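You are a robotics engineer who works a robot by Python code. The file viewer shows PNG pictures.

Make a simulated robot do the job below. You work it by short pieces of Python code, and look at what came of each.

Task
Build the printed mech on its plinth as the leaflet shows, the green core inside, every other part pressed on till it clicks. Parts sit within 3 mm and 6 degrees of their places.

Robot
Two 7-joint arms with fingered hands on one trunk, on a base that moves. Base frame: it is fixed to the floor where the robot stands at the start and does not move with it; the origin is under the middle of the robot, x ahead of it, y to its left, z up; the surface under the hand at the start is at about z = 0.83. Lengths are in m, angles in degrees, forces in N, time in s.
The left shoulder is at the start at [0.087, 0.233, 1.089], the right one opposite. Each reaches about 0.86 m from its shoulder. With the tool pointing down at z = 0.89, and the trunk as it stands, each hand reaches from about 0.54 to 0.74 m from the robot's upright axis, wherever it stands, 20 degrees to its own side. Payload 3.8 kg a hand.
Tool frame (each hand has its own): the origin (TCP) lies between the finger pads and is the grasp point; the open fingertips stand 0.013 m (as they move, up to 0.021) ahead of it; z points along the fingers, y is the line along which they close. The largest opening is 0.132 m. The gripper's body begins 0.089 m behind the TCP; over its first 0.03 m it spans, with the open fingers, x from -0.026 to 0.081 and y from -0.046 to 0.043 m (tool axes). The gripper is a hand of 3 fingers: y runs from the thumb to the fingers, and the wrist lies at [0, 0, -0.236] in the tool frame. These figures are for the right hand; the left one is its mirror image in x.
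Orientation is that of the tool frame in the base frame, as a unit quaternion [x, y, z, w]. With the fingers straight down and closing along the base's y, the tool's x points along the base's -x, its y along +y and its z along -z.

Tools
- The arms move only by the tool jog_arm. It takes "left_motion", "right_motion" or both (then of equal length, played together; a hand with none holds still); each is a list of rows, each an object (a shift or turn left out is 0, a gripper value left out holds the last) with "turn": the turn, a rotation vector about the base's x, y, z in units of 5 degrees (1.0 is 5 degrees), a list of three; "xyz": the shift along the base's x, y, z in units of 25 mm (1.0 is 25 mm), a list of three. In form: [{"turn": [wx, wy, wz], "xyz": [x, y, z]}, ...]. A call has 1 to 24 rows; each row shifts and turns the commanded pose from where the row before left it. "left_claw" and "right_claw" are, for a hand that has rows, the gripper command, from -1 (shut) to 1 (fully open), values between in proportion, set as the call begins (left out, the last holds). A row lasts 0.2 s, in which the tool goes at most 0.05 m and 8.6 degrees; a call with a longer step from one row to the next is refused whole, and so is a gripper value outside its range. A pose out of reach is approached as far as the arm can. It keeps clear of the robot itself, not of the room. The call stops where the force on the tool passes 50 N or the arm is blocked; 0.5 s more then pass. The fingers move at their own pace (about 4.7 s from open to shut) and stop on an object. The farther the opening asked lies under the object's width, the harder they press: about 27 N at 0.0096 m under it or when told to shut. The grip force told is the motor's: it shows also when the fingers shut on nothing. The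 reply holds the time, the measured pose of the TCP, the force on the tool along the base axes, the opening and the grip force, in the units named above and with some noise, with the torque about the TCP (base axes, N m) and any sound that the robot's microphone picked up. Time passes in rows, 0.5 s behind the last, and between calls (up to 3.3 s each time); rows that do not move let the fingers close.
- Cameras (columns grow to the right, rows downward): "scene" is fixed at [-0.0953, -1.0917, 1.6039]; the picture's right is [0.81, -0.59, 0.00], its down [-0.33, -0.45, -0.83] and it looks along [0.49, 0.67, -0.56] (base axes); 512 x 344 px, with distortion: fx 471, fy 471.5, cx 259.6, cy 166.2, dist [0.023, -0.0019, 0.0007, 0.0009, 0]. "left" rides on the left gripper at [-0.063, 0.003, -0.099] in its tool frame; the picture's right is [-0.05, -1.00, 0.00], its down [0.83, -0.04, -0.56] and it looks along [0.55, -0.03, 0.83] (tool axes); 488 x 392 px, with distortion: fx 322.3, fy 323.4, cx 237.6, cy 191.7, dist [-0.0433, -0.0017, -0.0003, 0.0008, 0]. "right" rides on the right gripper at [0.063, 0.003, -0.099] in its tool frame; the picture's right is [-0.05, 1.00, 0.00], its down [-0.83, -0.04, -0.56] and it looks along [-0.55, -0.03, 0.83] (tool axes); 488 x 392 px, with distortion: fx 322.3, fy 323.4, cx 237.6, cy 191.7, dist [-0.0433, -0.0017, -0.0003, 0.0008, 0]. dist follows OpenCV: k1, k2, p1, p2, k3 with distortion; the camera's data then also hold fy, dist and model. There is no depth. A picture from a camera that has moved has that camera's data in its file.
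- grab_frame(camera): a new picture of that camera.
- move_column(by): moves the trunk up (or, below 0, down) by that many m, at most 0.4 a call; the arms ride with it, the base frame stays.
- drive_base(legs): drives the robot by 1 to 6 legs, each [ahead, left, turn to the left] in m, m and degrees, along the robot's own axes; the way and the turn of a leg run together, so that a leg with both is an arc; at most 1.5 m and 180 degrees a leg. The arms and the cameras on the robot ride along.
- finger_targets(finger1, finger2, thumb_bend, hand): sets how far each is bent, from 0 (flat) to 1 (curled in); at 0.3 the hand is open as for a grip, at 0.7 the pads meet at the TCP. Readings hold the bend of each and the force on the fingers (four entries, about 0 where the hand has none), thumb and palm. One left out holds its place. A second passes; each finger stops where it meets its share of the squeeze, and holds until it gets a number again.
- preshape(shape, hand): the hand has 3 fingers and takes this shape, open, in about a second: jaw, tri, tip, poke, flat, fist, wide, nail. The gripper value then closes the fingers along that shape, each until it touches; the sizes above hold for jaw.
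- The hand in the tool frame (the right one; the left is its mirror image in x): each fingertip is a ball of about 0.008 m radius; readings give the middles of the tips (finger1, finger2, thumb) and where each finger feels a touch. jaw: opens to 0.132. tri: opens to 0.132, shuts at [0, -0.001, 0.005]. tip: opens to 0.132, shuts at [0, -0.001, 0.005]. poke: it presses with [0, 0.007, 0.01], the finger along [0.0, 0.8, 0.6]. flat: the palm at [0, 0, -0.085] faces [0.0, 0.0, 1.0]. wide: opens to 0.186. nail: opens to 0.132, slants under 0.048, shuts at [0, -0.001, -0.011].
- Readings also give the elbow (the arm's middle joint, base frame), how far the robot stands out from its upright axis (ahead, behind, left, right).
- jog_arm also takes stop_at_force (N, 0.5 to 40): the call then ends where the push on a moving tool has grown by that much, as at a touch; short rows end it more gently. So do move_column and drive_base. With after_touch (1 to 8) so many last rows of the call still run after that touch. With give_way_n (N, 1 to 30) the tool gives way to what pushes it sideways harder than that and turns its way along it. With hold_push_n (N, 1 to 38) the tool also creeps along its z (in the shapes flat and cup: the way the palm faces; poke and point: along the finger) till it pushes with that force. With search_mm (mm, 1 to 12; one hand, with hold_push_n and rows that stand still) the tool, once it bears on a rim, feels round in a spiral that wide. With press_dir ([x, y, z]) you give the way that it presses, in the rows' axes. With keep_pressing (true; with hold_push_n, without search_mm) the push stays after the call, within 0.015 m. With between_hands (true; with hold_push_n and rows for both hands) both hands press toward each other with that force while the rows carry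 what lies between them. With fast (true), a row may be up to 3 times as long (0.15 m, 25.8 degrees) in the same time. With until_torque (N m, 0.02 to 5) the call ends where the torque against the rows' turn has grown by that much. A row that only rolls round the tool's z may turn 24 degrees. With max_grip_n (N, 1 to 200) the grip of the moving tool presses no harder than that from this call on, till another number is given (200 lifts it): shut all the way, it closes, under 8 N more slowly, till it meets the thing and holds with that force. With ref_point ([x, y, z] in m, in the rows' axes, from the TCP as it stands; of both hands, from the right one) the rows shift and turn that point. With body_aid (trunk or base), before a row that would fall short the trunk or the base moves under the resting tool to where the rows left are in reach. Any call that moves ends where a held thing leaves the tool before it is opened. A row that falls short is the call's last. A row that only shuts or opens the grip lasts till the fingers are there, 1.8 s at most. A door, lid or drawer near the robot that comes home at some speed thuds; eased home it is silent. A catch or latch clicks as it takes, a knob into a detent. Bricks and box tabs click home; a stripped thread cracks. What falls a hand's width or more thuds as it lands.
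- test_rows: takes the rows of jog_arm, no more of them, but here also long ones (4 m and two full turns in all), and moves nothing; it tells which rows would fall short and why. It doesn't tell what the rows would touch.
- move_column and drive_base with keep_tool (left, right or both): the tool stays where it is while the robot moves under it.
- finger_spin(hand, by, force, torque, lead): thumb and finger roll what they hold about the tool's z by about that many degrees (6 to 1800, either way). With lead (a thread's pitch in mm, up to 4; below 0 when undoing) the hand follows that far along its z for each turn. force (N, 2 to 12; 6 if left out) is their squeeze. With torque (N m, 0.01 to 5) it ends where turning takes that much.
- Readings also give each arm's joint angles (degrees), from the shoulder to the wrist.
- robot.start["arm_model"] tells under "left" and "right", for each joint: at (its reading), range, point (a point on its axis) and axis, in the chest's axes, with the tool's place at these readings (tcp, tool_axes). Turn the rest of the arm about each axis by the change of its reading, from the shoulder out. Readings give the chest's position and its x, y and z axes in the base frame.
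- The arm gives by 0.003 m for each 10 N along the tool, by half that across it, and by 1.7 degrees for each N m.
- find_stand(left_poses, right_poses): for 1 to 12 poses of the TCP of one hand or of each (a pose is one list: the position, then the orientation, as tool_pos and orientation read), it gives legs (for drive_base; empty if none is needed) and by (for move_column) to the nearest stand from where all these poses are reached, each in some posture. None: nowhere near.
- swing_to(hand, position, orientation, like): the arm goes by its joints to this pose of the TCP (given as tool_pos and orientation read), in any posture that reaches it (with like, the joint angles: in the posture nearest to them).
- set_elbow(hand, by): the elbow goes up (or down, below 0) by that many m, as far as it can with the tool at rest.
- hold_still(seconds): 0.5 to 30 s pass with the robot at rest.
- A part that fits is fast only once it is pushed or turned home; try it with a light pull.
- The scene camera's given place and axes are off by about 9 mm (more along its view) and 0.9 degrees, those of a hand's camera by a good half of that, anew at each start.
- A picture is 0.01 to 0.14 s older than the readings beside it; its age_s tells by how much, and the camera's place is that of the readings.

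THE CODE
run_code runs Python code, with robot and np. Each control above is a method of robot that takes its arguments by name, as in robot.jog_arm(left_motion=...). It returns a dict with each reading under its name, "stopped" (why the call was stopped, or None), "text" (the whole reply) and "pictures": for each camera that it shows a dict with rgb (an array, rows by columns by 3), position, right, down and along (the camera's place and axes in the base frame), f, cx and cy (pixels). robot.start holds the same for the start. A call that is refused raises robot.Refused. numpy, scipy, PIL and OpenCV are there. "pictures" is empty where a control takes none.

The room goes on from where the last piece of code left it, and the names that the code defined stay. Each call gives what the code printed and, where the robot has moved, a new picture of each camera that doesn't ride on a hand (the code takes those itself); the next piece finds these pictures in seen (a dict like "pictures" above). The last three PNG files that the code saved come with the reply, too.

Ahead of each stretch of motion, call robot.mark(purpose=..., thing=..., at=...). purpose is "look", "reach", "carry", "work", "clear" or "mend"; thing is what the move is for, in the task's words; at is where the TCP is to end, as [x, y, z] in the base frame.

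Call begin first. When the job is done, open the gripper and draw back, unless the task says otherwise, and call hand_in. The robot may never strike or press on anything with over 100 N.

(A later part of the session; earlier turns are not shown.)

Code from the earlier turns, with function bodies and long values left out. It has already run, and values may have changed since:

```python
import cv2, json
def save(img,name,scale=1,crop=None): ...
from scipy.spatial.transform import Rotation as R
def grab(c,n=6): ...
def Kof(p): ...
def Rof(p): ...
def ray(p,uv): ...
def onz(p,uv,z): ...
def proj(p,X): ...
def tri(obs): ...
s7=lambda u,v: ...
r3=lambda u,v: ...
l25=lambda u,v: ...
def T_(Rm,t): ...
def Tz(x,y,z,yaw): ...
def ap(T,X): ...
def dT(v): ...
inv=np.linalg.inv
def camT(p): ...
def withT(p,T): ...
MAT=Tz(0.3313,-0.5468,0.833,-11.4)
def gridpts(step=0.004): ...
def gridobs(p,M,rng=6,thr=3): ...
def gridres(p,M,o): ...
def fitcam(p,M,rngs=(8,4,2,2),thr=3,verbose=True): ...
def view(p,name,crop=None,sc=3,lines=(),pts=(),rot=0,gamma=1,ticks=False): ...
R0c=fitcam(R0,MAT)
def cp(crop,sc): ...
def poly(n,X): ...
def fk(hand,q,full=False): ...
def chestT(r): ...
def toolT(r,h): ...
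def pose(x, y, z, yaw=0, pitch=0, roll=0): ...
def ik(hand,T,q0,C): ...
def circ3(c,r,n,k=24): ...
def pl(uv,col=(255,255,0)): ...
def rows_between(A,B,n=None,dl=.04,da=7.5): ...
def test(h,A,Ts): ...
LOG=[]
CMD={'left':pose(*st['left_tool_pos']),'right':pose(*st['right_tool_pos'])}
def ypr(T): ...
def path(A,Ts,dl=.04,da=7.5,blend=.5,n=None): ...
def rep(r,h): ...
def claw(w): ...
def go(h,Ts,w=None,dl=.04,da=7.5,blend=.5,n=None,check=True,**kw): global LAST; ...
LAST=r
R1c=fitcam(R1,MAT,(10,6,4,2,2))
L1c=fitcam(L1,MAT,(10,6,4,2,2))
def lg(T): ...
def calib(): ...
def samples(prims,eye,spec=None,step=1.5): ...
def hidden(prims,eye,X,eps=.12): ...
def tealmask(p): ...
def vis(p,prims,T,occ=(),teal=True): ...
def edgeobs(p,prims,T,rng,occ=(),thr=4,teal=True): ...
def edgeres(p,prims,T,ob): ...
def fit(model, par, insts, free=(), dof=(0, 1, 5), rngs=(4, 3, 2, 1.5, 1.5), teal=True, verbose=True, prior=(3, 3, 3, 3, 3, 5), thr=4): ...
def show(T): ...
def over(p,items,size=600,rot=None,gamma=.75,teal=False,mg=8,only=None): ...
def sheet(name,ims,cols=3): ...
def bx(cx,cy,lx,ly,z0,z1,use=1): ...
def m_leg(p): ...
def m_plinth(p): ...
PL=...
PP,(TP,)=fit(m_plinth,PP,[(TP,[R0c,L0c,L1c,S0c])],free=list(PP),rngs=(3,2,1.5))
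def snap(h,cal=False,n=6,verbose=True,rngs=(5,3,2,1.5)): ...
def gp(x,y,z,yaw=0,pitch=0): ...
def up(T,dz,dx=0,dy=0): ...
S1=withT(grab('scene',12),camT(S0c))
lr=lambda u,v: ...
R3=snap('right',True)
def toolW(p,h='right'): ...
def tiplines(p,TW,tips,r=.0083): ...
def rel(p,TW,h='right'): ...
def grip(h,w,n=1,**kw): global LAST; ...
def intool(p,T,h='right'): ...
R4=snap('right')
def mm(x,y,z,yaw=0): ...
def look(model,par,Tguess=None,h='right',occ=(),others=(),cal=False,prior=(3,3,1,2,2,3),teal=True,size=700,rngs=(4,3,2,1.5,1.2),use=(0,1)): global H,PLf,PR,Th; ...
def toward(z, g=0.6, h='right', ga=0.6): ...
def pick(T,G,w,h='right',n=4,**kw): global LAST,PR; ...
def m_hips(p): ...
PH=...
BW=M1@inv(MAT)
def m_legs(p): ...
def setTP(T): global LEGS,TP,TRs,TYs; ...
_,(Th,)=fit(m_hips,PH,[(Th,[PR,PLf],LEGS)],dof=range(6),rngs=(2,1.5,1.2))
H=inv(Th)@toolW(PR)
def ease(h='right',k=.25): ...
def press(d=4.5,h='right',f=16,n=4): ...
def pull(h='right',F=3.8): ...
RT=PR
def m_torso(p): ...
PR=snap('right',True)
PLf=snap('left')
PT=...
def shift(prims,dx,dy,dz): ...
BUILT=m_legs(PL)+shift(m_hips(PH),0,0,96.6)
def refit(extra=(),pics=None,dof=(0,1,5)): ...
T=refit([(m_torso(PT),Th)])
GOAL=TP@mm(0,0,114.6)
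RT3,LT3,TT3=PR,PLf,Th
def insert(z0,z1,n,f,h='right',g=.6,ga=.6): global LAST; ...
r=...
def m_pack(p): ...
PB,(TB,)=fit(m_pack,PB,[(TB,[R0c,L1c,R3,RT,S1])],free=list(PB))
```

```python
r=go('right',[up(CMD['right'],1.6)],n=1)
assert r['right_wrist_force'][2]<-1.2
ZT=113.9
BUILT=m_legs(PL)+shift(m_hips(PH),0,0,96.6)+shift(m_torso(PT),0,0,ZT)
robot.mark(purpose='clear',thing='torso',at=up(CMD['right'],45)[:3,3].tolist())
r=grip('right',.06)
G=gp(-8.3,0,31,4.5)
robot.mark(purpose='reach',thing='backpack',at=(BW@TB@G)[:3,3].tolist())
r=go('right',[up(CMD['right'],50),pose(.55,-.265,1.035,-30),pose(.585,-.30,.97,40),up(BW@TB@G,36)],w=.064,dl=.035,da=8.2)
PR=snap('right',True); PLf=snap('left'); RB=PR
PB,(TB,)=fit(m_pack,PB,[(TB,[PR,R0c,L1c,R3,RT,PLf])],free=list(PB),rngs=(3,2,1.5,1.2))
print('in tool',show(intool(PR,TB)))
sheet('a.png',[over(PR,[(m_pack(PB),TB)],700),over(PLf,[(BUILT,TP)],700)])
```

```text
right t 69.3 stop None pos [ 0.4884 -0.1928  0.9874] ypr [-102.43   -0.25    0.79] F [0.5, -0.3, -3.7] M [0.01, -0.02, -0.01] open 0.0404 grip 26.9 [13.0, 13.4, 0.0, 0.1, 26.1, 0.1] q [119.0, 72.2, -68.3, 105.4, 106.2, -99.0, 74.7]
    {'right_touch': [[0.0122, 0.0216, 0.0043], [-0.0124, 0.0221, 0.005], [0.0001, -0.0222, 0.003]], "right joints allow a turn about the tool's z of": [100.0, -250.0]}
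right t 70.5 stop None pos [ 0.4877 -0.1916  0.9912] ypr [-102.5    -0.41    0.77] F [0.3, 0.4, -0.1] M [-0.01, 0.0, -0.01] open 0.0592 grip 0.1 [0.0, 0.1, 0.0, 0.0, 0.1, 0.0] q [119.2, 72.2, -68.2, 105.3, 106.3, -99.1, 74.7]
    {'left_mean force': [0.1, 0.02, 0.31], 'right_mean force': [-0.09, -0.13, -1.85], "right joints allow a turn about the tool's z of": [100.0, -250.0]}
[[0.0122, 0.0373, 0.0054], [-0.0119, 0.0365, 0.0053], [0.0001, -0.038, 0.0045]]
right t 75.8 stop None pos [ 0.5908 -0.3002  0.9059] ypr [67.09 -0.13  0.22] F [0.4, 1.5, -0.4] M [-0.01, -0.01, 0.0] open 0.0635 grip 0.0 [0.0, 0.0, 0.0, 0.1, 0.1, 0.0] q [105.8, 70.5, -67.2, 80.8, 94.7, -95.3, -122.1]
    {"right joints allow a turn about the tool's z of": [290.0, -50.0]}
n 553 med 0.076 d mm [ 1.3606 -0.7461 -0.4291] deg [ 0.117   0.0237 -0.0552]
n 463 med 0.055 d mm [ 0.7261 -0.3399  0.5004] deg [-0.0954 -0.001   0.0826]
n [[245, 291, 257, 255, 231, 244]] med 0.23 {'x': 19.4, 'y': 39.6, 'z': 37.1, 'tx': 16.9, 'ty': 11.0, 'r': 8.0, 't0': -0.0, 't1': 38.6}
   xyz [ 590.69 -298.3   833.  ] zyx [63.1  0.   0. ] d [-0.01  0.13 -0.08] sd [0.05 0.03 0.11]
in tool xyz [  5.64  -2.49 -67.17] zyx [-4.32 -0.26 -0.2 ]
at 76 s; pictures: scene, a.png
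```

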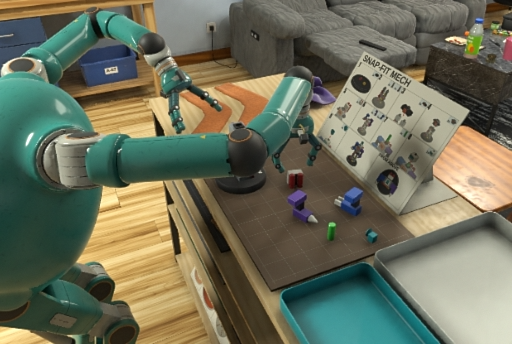

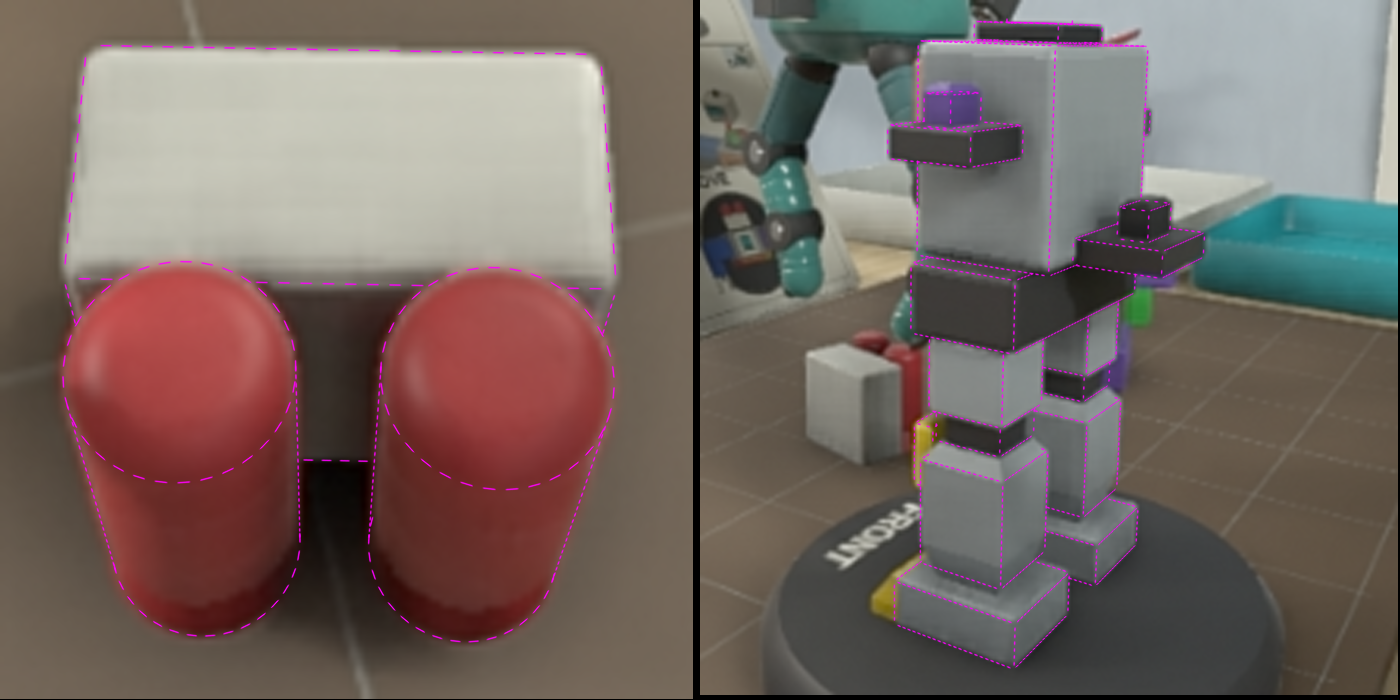

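```python
d=np.array(r['right_tool_pos'])-CMD['right'][:3,3]; print(d*1000, ((BW@toolW(PR))[:3,3]-CMD['right'][:3,3])*1000)
CMD['right'][:3,3]+=.6*d
M1,XC=calib(); BW=M1@inv(MAT)
r=pick(TB,G,.052)
GOAL=TP@mm(-31,0,ZT+7)
look(m_pack,PB,TB,prior=(3,3,.5,2,2,5))
view(PR,'r.png',sc=2,rot=2,gamma=.8)
```

```text
[1.2476 3.7175 0.3896] [-0.4819  3.3739  0.204 ]
mat d [ 0.8432  3.5583  5.3927 -4.8243] sd [0.1847 0.1106 0.4743 0.4412 0.1194 0.2701 0.4144]
[[-0.29  0.53  0.81  0.04 -0.12 -0.04]
 [-0.14 -0.54  0.4  -0.03  0.04 -0.02]
 [-0.12  0.18  0.27 -0.02  0.    0.04]
 [-0.09 -0.15 -0.01  0.    0.02 -0.02]
 [ 0.21 -0.01 -0.24  0.02 -0.02 -0.02]
 [ 0.08  0.88 -0.8  -0.04  0.06  0.03]
 [-0.25 -0.27  0.78 -0.07 -0.13  0.  ]
 [-0.27  0.22 -0.73  0.13  0.06 -0.08]
 [ 0.44 -0.23  0.03 -0.07 -0.04  0.03]
 [-0.5   0.52  0.74  0.13  0.07 -0.02]
 [ 0.13 -0.46 -1.11  0.1   0.05  0.08]
 [-0.32 -1.13  0.12 -0.18  0.11 -0.07]
 [-0.33  0.08 -0.27 -0.06 -0.02  0.07]
 [ 0.53 -0.18 -0.6   0.09 -0.05  0.03]
 [-0.02 -0.95 -0.11 -0.08 -0.02 -0.04]
 [ 0.68  0.68 -0.26  0.06  0.03  0.02]
 [ 0.22 -0.46 -0.11 -0.02 -0.    0.  ]
 [-0.69  0.21  0.97 -0.01 -0.16  0.05]
 [ 0.72  1.1   0.13  0.01  0.12 -0.06]]
[ 0.0633  0.0039 -0.1003] [-0.0654  0.0066 -0.0975]
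right t 77.0 stop None pos [ 0.5889 -0.3026  0.8687] ypr [67.   -0.13  0.22] F [0.0, -0.5, 0.8] M [0.0, -0.01, 0.01] open 0.0501 grip 0.0 [0.1, 0.0, 0.0, 0.1, 0.0, 0.0] q [101.8, 70.2, -67.5, 81.7, 93.0, -91.5, -122.0]
    {"right joints allow a turn about the tool's z of": [290.0, -50.0]}
grasp error (tool axes) [ 0.3696 -0.6547  0.0192] [ 0.1694 -0.21   -0.3015]
right t 78.4 stop None pos [ 0.5889 -0.3026  0.8687] ypr [67.57 -0.29  0.19] F [-0.1, 0.4, 0.2] M [-0.04, -0.01, -0.01] open 0.034 grip 26.5 [12.1, 12.6, 0.0, 0.0, 24.7, 0.0] q [101.8, 70.2, -67.5, 81.7, 92.9, -91.6, -122.5]
    {'left_mean force': [0.12, 0.16, -0.13], 'right_mean force': [-0.01, 0.08, 0.31], 'right_touch': [[0.0099, 0.02, 0.005], [-0.0113, 0.0192, 0.005], [0.0004, -0.0198, 0.0038]], "right joints allow a turn about the tool's z of": [290.0, -50.0]}
[[0.0117, 0.024, 0.0054], [-0.0113, 0.0242, 0.0055], [0.0005, -0.0254, 0.0038]]
n 385 med 0.074 d mm [-0.3395  0.0737 -0.8266] deg [-0.0839 -0.0658  0.0222]
n 466 med 0.053 d mm [ 0.8593 -0.0489  0.5247] deg [-0.1104  0.0009  0.1047]
n [[206, 181]] med 0.24 {}
   xyz [ 589.62 -298.1   833.47] zyx [62.73  0.85 -0.18] d [-0.3   1.05  0.47 -0.18  0.85 -0.37] sd [0.11 0.09 0.13 0.14 0.19 0.18]
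in tool xyz [  7.78  -0.28 -30.62] zyx [-5.06  0.64 -0.31]
vs goal xyz [ 157.28  -79.28 -120.43] zyx [74.82  0.85 -0.18]
at 78 s; pictures: scene, a.png, r.png
```

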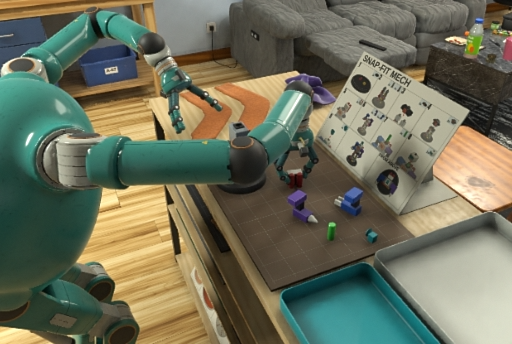

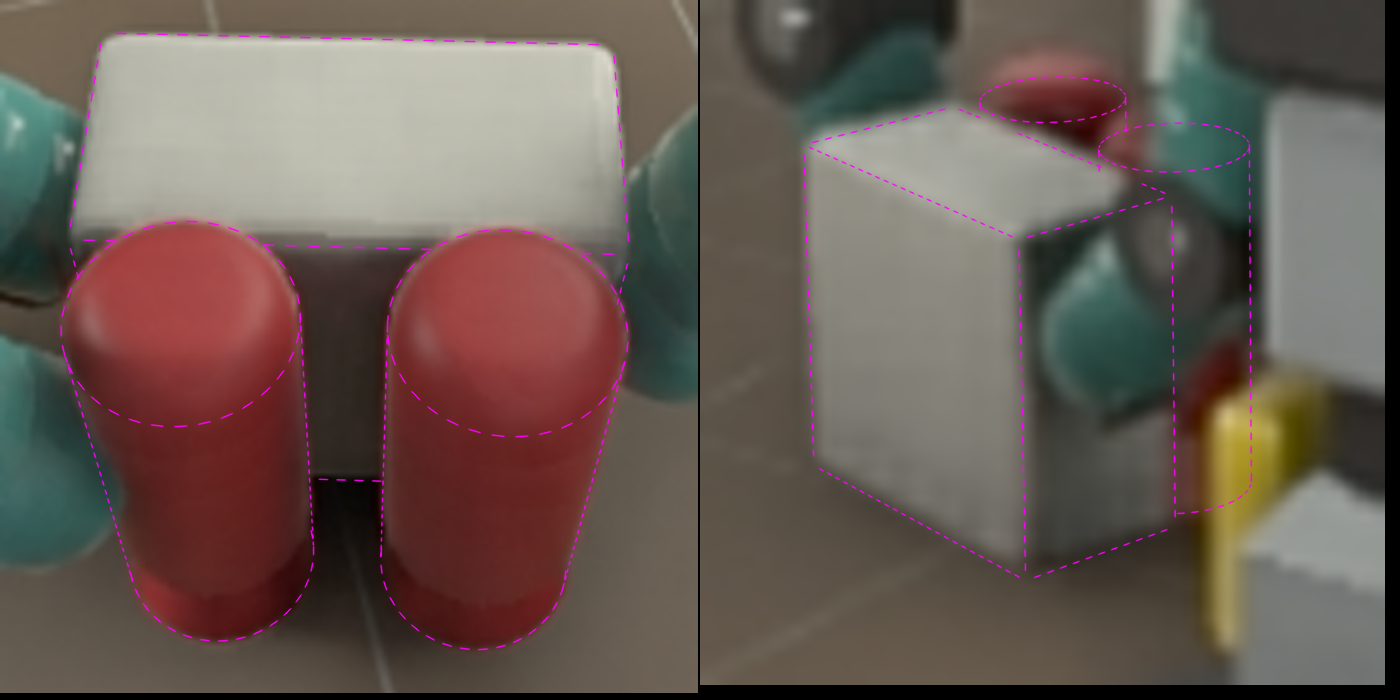

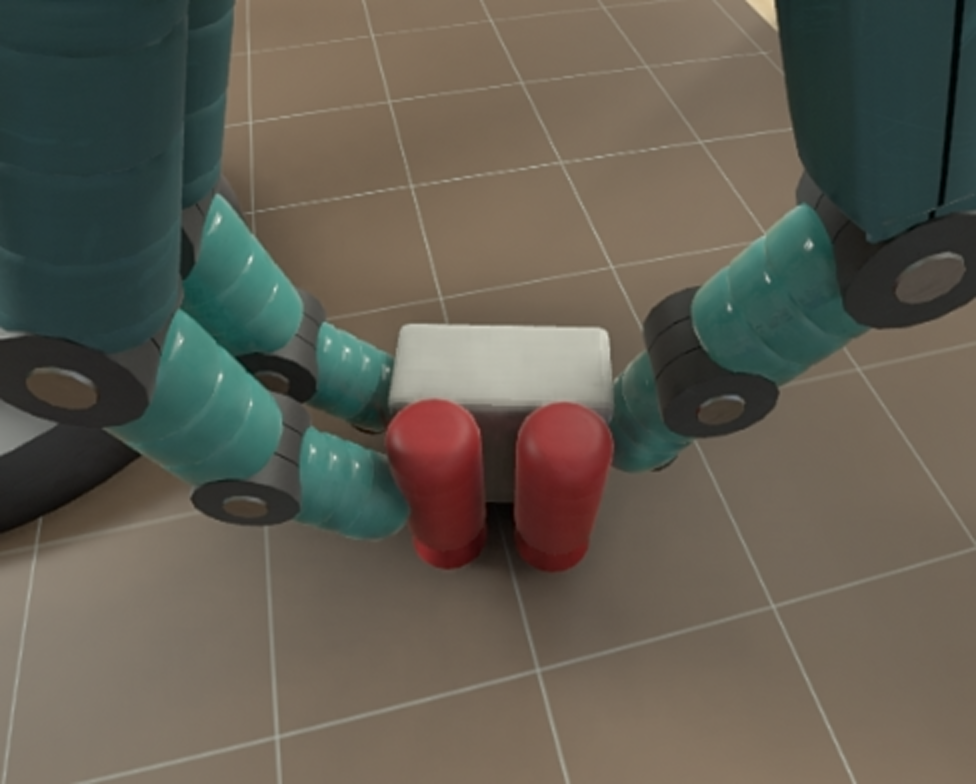

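```python
def handballs(w,h='right'):
    a=w*500+8; B=[]
    def seg(p,q,r0,r1):
        for t in np.linspace(0,1,6): B.append(np.r_[np.array(p)*(1-t)+np.array(q)*t,r0*(1-t)+r1*t])
    for x in(-12,12):
        seg((x,a,5),(x,a+17,-10),8,10); seg((x,a+17,-10),(x,a*.6+42,-38),10,12); seg((x,a*.6+42,-38),(x,25,-90),12,12)
    seg((0,-a-1,4),(0,-a-11,-17),9,11); seg((0,-a-11,-17),(0,-a*.6-43,-43),11,13); seg((0,-a*.6-43,-43),(0,-25,-90),13,13)
    seg((0,0,-120),(0,0,-236),42,40); s=1 if h=='right' else -1; seg((30*s,0,-105),(68*s,0,-105),15,20)
    return np.array(B)
def sdist(prims,X):
    d=np.full(len(X),1e9)
    for b in prims:
        if b[0]=='b': Bx=np.array(b[1:7],float).reshape(3,2); q=np.maximum(Bx[:,0]-X,X-Bx[:,1])
        else:
            ax=b[1]; o=[i for i in range(3) if i!=ax]; q=np.c_[np.linalg.norm(X[:,o]-b[2:4],axis=1)-b[4],np.maximum(b[5]-X[:,ax],X[:,ax]-b[6])]
        d=np.minimum(d,np.linalg.norm(np.maximum(q,0),axis=1)+np.minimum(q.max(1),0))
    return d
def clear(h,Ts,w,held=None,obst=None,A=None,**kw):
    A=(CMD[h] if A is None else A).copy(); rows=path(A,Ts,**kw); B=handballs(w,h); out=[]
    o='left' if h=='right' else 'right'; Bo=handballs(LAST[o+'_opening'],o); Xo=ap(CMD[o],Bo[:,:3]/1000)
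    if held is not None: Xh=samples(held,np.array([100.,0,100]),step=4)[0]
    for rw in rows:
        m=[1e9]*3
        for k in range(3):
            A[:3,3]+=np.array(rw['xyz'])*.025/3; A[:3,:3]=R.from_rotvec(np.radians(rw['turn'])*5/3).as_matrix()@A[:3,:3]
            for pr,To in (obst or [(BUILT,TP)]):
                T=inv(BW@To)@A; m[0]=min(m[0],(sdist(pr,ap(T,B[:,:3]/1000)*1000)-B[:,3]).min())
                if held is not None: m[1]=min(m[1],sdist(pr,ap(T@inv(H),Xh/1000)*1000).min())
            m[2]=min(m[2],(np.linalg.norm(ap(A,B[:,:3]/1000)[:,None]-Xo,axis=2)*1000-B[:,3:]-Bo[:,3]).min())
        out.append(m)
    out=np.minimum(np.array(out),999).round().astype(int); print(len(rows),'rows\n hand',out[:,0],'\n held',out[:,1],'\n other hand',out[:,2]); return out
Ts=[up(CMD['right'],125),BW@GOAL@mm(105,-55,76,40)@H,BW@GOAL@mm(-14,0,74)@H,BW@GOAL@mm(-2,0,12.5)@H]
c=clear('right',Ts,.034,m_pack(PB),dl=.035,da=8,blend=.4)
assert c.min()>=3
robot.mark(purpose='carry',thing='backpack',at=(BW@GOAL@H)[:3,3].tolist())
r=go('right',Ts,dl=.035,da=8,blend=.4)
look(m_pack,PB,occ=[(BUILT,TP)],cal=True)
T=refit([(m_pack(PB),Th)])
_,(TTs,)=fit(m_torso,PT,[(TP@mm(0,0,ZT),[PR,PLf],[(m_pack(PB),Th)])],rngs=(3,2,1.5,1.2))
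view(PR,'r.png',sc=2,rot=2,gamma=.7)
```

```text
16 rows
 hand [54 54 52 53 55 52 52 53 52 46 42 42 42 39 11  5] 
 held [89 89 97 97 88 75 63 52 41 31 25 24 24 21  8  5] 
 other hand [220 214 213 214 209 200 194 190 181 165 143 122 104  86  71  67]
right t 82.0 stop None pos [ 0.4429 -0.1842  1.0044] ypr [-7.45  0.32  0.37] F [0.1, 0.1, -0.4] M [-0.01, 0.01, -0.03] open 0.0345 grip 26.9 [12.2, 13.4, 0.0, 0.1, 25.8, 0.0] q [128.6, 76.4, -76.4, 113.8, 113.1, -95.1, -15.3]
    {'right_touch': [[0.0095, 0.0206, 0.0052], [-0.0112, 0.0182, 0.004], [0.0004, -0.0204, 0.0048]], "right joints allow a turn about the tool's z of": [190.0, -160.0]}
n 500 med 0.125 d mm [ 0.4782 -0.0897  0.947 ] deg [ 0.0913 -0.0917 -0.1221]
n 533 med 0.06 d mm [ 0.8855 -0.11    0.4388] deg [-0.1216 -0.0006  0.1184]
n [[211, 111]] med 0.2 {}
   xyz [ 447.84 -187.92  967.79] zyx [-11.92  -0.11   0.17] d [ 0.04 -0.    0.3   0.23 -0.54  0.27] sd [0.08 0.08 0.1  0.12 0.17 0.19]
in tool xyz [  7.82  -0.29 -30.32] zyx [-4.79  0.1  -0.07]
vs goal xyz [-4.42 -1.23 13.89] zyx [ 0.17 -0.11  0.17]
n [[389, 941]] med 0.25 {}
   xyz [ 482.88 -193.94  833.  ] zyx [-12.   0.   0.] d [0.1  0.22 0.08] sd [0.03 0.03 0.1 ]
n [[313, 390]] med 0.25 {}
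   xyz [ 482.99 -193.91  946.9 ] zyx [-11.96   0.     0.  ] d [0.2  0.27 0.13] sd [0.04 0.04 0.15]
at 82 s; pictures: scene, a.png, r.png
```

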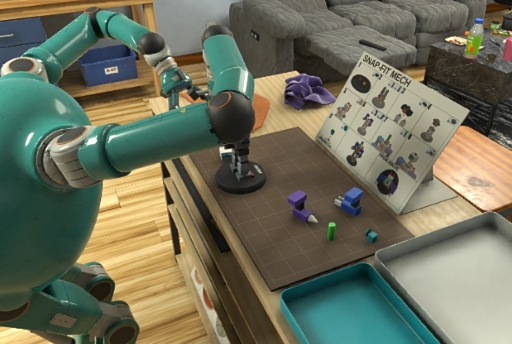

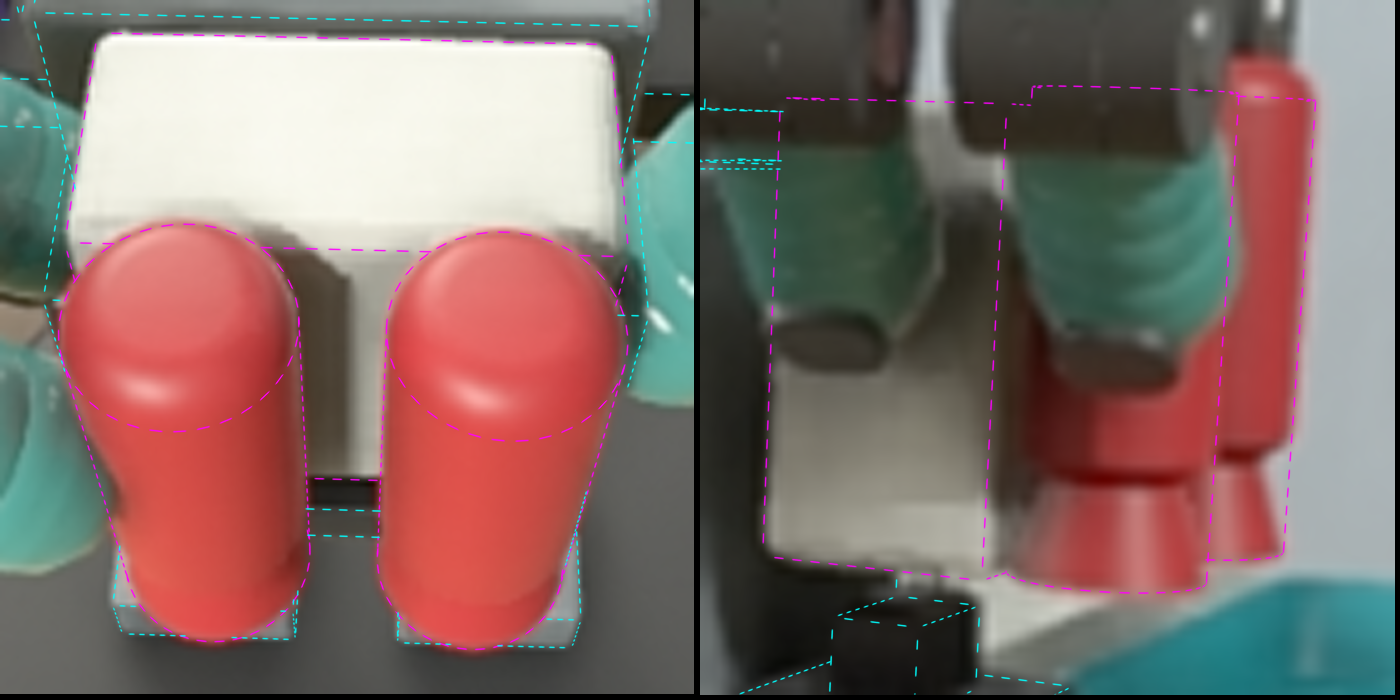

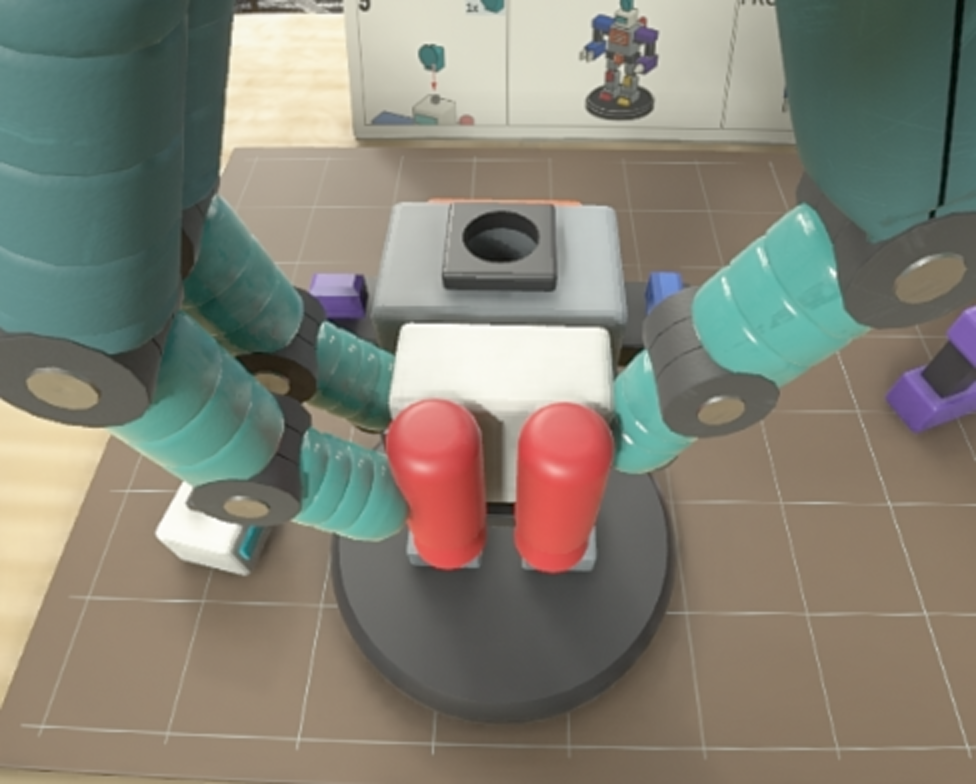

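```python
setTP(T); GOAL=TP@mm(-31,0,ZT+7); RB2=PR
r=go('right',[toward(10.5,.85)],n=2)
look(m_pack,PB,occ=[(BUILT,TP)],rngs=(3,2,1.5,1.2))
```

```text
right t 82.7 stop None pos [ 0.4481 -0.1841  1.    ] ypr [-7.34  0.21  0.36] F [0.0, 0.2, -0.4] M [-0.02, -0.01, -0.01] open 0.0345 grip 27.1 [12.2, 13.3, 0.1, 0.0, 25.7, 0.0] q [128.1, 75.8, -76.6, 113.0, 112.4, -94.8, -15.8]
    {'right_touch': [[0.0092, 0.0202, 0.0047], [-0.0109, 0.0185, 0.005], [-0.0001, -0.021, 0.0043]], "right joints allow a turn about the tool's z of": [190.0, -160.0]}
n 497 med 0.111 d mm [ 1.0256 -0.3056  0.3028] deg [-0.0212 -0.0854 -0.0221]
n 519 med 0.061 d mm [ 0.9411 -0.0644  0.4617] deg [-0.105   0.0058  0.0844]
n [[211, 111]] med 0.19 {}
   xyz [ 452.89 -187.16  963.91] zyx [-11.97  -0.21   0.25] d [ 0.1   0.   -0.01  0.03 -0.11 -0.08] sd [0.07 0.07 0.09 0.11 0.16 0.18]
in tool xyz [  7.92  -0.29 -30.33] zyx [-4.88 -0.02 -0.05]
vs goal xyz [ 0.26  0.39 10.01] zyx [ 0.03 -0.21  0.25]
at 83 s; pictures: scene, a.png
```

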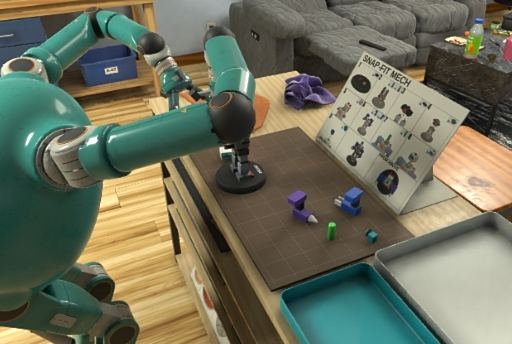

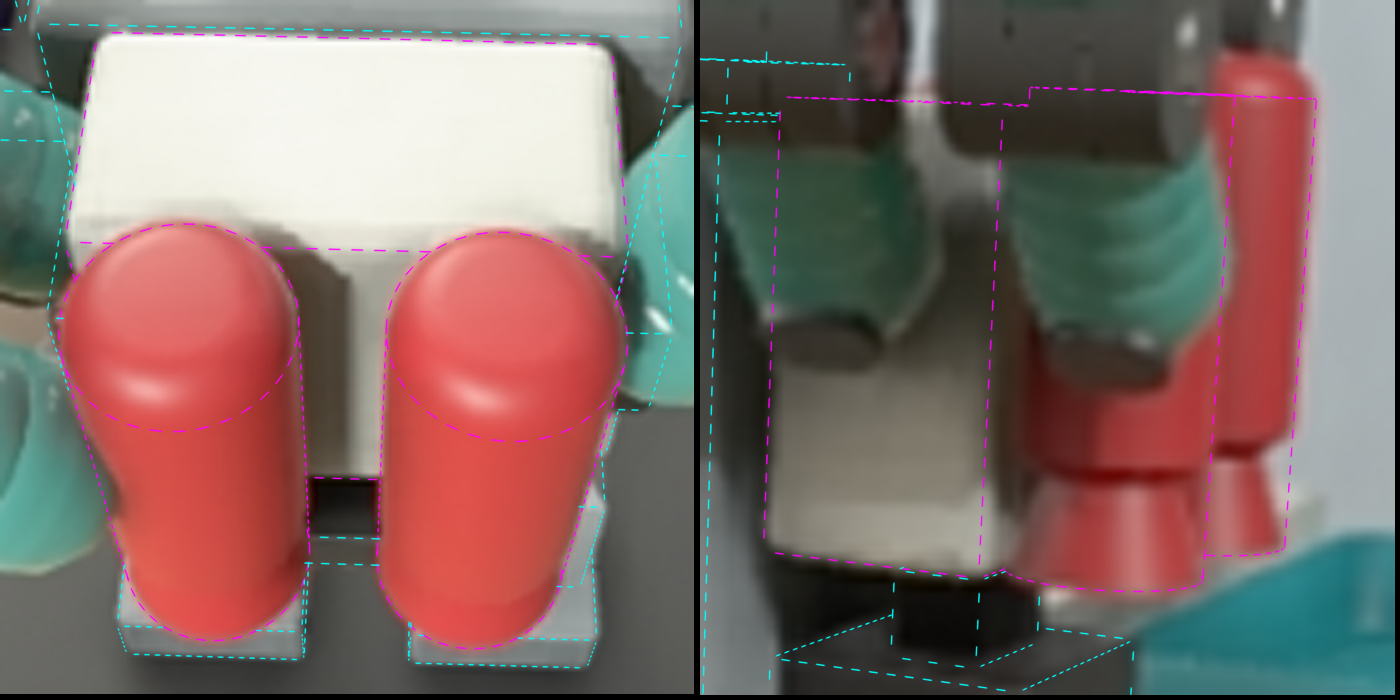

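```python
robot.mark(purpose='work',thing='backpack: press onto the torso',at=(BW@GOAL@H)[:3,3].tolist())
r=insert(8,-1,5,6,g=.5)
look(m_pack,PB,occ=[(BUILT,TP)],rngs=(3,2,1.5,1.2))
if (inv(GOAL)@Th)[2,3]<.003:
    r=press(6,f=16,n=5)
    look(m_pack,PB,occ=[(BUILT,TP)],rngs=(3,2,1.5,1.2))
```

```text
right t 84.7 stop stopped in row 7 (right hand): the force on the tool changed by as much as was asked; the commanded pose now lies on the row's line, as far along as the tool got pos [ 0.4467 -0.1836  0.9934] ypr [-7.34  0.21  0.36] F [-0.4, 0.7, -1.0] M [0.0, 0.03, -0.03] open 0.0345 grip 26.9 [12.7, 13.9, 0.0, 0.0, 26.2, 0.0] q [127.4, 75.9, -76.6, 113.4, 111.9, -94.3, -15.7]
    {'right_touch': [[0.01, 0.0195, 0.0051], [-0.0107, 0.0188, 0.0056], [-0.0005, -0.0208, 0.0042]], "right joints allow a turn about the tool's z of": [190.0, -160.0], 'stopped in row 7 (right hand)': "the force on the tool changed by as much as was asked; the commanded pose now lies on the row's line, as far along as the tool got"}
n 465 med 0.121 d mm [ 0.4891  2.004  -0.1123] deg [ 0.0348 -0.1034 -0.0417]
n 510 med 0.061 d mm [ 0.8945 -0.0255  0.4895] deg [-0.1081 -0.0038  0.0891]
n [[202, 116]] med 0.2 {}
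   xyz [ 452.35 -187.44  958.87] zyx [-11.91   0.8    0.24] d [-0.56 -0.03 -0.02  0.02  0.96  0.05] sd [0.09 0.08 0.09 0.12 0.18 0.18]
in tool xyz [  7.35  -0.27 -30.36] zyx [-4.83  0.94 -0.02]
vs goal xyz [-0.22  0.01  4.97] zyx [0.1  0.8  0.24]
at 85 s; pictures: scene, a.png
```

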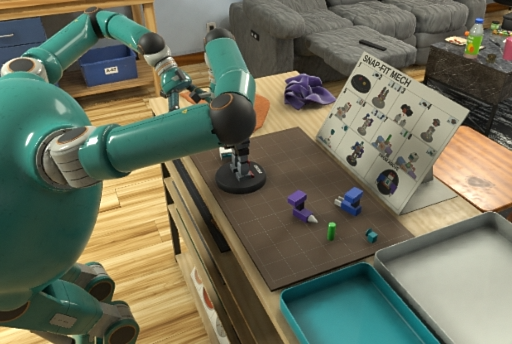

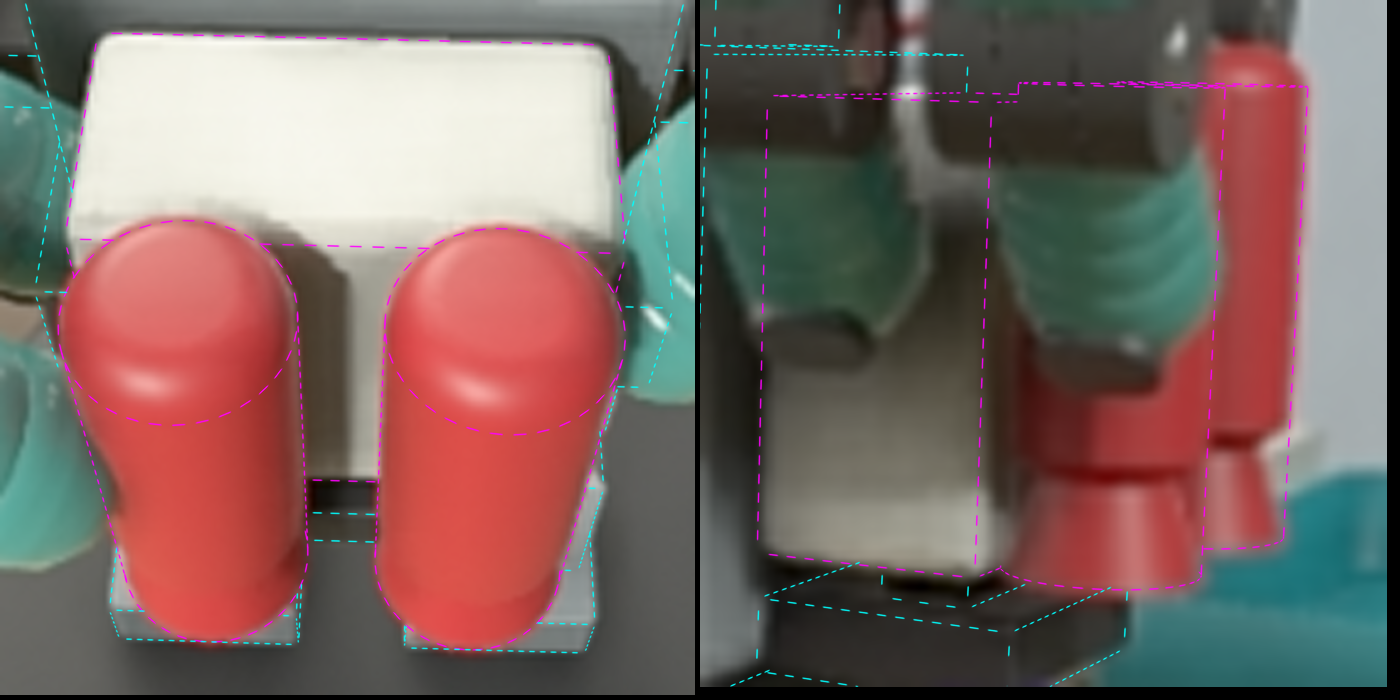

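```python
r=go('right',[toward(-1.5,.5)],n=4,stop_at_force=9)
look(m_pack,PB,occ=[(BUILT,TP)],rngs=(3,2,1.5,1.2))
if (inv(GOAL)@Th)[2,3]<.003:
    r=press(6,f=16,n=5)
    look(m_pack,PB,occ=[(BUILT,TP)],rngs=(3,2,1.5,1.2))
```

```text
right t 86.0 stop stopped in row 4 (right hand): the force on the tool changed by as much as was asked; the commanded pose now lies on the row's line, as far along as the tool got pos [ 0.4489 -0.1835  0.9907] ypr [-7.22  0.46  0.03] F [-1.1, 1.2, -3.4] M [0.02, 0.0, 0.02] open 0.0344 grip 27.0 [13.0, 13.9, 0.1, 0.0, 25.9, 0.0] q [127.0, 75.8, -76.6, 113.9, 111.3, -94.1, -15.3]
    {'right_touch': [[0.0106, 0.0202, 0.0051], [-0.011, 0.0188, 0.0056], [-0.0004, -0.0197, 0.0038]], "right joints allow a turn about the tool's z of": [190.0, -160.0], 'heard': 'snap', 'stopped in row 4 (right hand)': "the force on the tool changed by as much as was asked; the commanded pose now lies on the row's line, as far along as the tool got"}
n 451 med 0.101 d mm [-0.0965 -0.1863 -1.0615] deg [-0.0543 -0.0957  0.0937]
n 511 med 0.054 d mm [ 0.941  -0.0868  0.497 ] deg [-0.1094 -0.0055  0.0883]
n [[203, 107]] med 0.19 {}
   xyz [ 452.26 -187.55  955.67] zyx [-11.78   0.88   0.01] d [-0.21  0.05 -0.18 -0.01  0.44  0.13] sd [0.09 0.08 0.09 0.11 0.18 0.18]
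in tool xyz [  7.15  -0.2  -30.53] zyx [-4.7   1.39 -0.04]
vs goal xyz [-0.28 -0.12  1.77] zyx [0.22 0.88 0.01]
right t 87.5 stop None pos [ 0.4469 -0.1832  0.9893] ypr [-7.34  0.69 -0.07] F [-2.2, -2.2, 5.9] M [-0.08, -0.01, -0.03] open 0.0347 grip 26.8 [12.3, 13.7, 0.1, 0.0, 28.5, 0.1] q [126.9, 75.7, -76.5, 114.3, 111.0, -94.0, -14.8]
    {'right_touch': [[0.0095, 0.0193, 0.0045], [-0.0114, 0.0193, 0.0046], [-0.0007, -0.0207, 0.0048]], "right joints allow a turn about the tool's z of": [190.0, -160.0]}
n 421 med 0.097 d mm [ 0.8169  0.7649 -0.4556] deg [-0.0264 -0.1284  0.0748]
n 511 med 0.062 d mm [ 0.9065 -0.0173  0.4086] deg [-0.1107 -0.0004  0.1011]
n [[199, 99]] med 0.21 {}
   xyz [ 452.21 -187.14  955.11] zyx [-12.12  -1.01  -0.38] d [ 0.71 -0.29  0.8  -0.27 -1.67 -0.23] sd [0.09 0.08 0.09 0.12 0.18 0.19]
in tool xyz [  7.85  -0.55 -29.75] zyx [-4.92 -0.28 -0.3 ]
vs goal xyz [-0.41  0.27  1.21] zyx [-0.12 -1.01 -0.38]
at 88 s; pictures: scene, a.png
```

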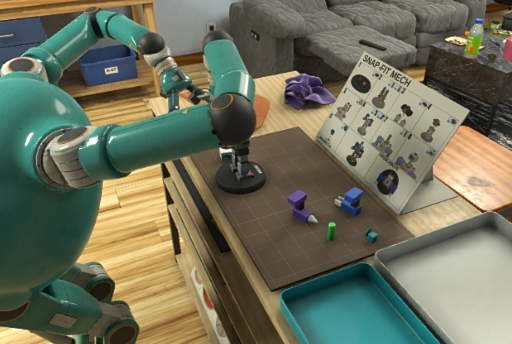

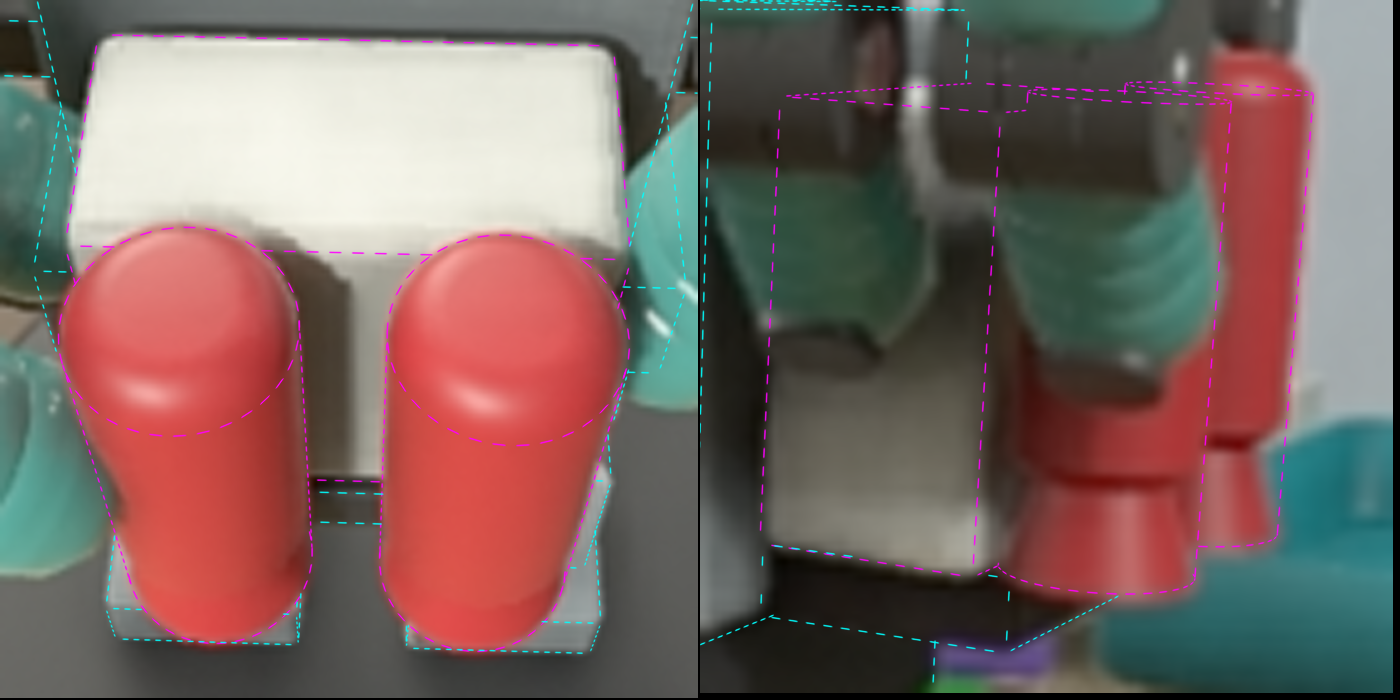

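```python
# arm frame: origin under the shoulder block's middle, on the mat; s=+1 left (purple), -1 right (blue); outward = s*y
def m_arm(p,s):
    return [bx(0,0,p['x'],p['y'],p['z0'],p['z1']),bx(p['uc'],s*p['uo'],p['ux'],p['uy'],p['f1'],p['z0']),('b',-p['fb'],p['ff'],s*p['fo']-p['fy']/2,s*p['fo']+p['fy']/2,0,p['f1']),('b',p['ff'],p['ff']+(18 if s<0 else 22),s*p['fo']-8,s*p['fo']+8,3,17,0)]
m_blue=lambda p:m_arm(p,-1); m_pur=lambda p:m_arm(p,1)
poly('purple',onz(R0c,[r3(787,407),r3(856,395),r3(893,478),r3(815,490)],.900))
poly('blue',onz(R0c,[r3(937,203),r3(995,194),r3(1032,248),r3(972,258)],.901))
PA=dict(x=25,y=39,z0=51,z1=68,uc=0,uo=11,ux=15,uy=14,f1=20,fb=12,ff=32,fo=11,fy=20)
TBl=Tz(.621,-.4867,.833,100); TPu=Tz(.5033,-.4143,.833,-80)
PAb,(TBl,)=fit(m_blue,PA,[(TBl,[R0c,L1c,R3,R4,S1,R1c])],free=list(PA),rngs=(5,4,3,2,1.5,1.2))
PAp,(TPu,)=fit(m_pur,PAb,[(TPu,[R0c,L1c,RT3,S1])],free=list(PA),rngs=(5,4,3,2,1.5,1.2))
sheet('a.png',[over(p,[(m_blue(PAb),TBl)],400) for p in(R0c,L1c,R3,S1)]+[over(p,[(m_pur(PAp),TPu)],400) for p in(R0c,L1c,RT3,S1)],4)
# leaflet rectified
O=np.array([0.8057,-0.1427,0.83]); e1=np.array([0.7216,-0.5536,0.83])-O; e1/=np.linalg.norm(e1); e2=np.array([0.9489,-0.172,1.0879])-O; e2-=e1*(e2@e1); e2/=np.linalg.norm(e2)
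def leaf(p,u0,u1,v0,v1,s=8):
    U,V=np.meshgrid(np.arange(u0,u1,1/s),np.arange(v1,v0,-1/s)); uv=proj(p,O+(U[...,None]*e1+V[...,None]*e2)/1000).reshape(*U.shape,2).astype(np.float32)
    return cv2.remap(p['rgb'],uv[...,0],uv[...,1],cv2.INTER_CUBIC)
save(np.hstack([leaf(R0c,285,385,0,100),leaf(R3,285,385,0,100)]),'b.png')
```

```text
purple c [ 0.5045 -0.4142  0.9   ] len [25.2035 39.9047 26.4713 38.8281] ang [ -79.1 -168.6   98.6    9.6]
blue c [ 0.622  -0.4868  0.901 ] len [26.541  38.4592 26.2115 38.4735] ang [ -77.7 -168.6  102.3   11.9]
n [[304, 306, 127, 93, 318, 94]] med 0.15 {'x': 27.0, 'y': 40.6, 'z0': 53.6, 'z1': 69.0, 'uc': -0.3, 'uo': 12.4, 'ux': 15.6, 'uy': 15.4, 'f1': 22.4, 'fb': 13.4, 'ff': 34.4, 'fo': 12.5, 'fy': 22.7}
   xyz [ 620.36 -486.5   833.  ] zyx [101.04   0.     0.  ] d [0.31 0.6  1.04] sd [0.14 0.19 0.21]
n [[303, 321, 341, 314]] med 0.15 {'x': 26.4, 'y': 41.7, 'z0': 53.1, 'z1': 69.2, 'uc': -0.3, 'uo': 12.1, 'ux': 14.7, 'uy': 15.3, 'f1': 22.1, 'fb': 12.9, 'ff': 32.9, 'fo': 12.3, 'fy': 23.8}
   xyz [ 502.36 -414.23  833.  ] zyx [-80.38   0.     0.  ] d [-0.23 -0.91 -0.38] sd [0.11 0.1  0.25]
at 88 s; pictures: a.png, b.png
```

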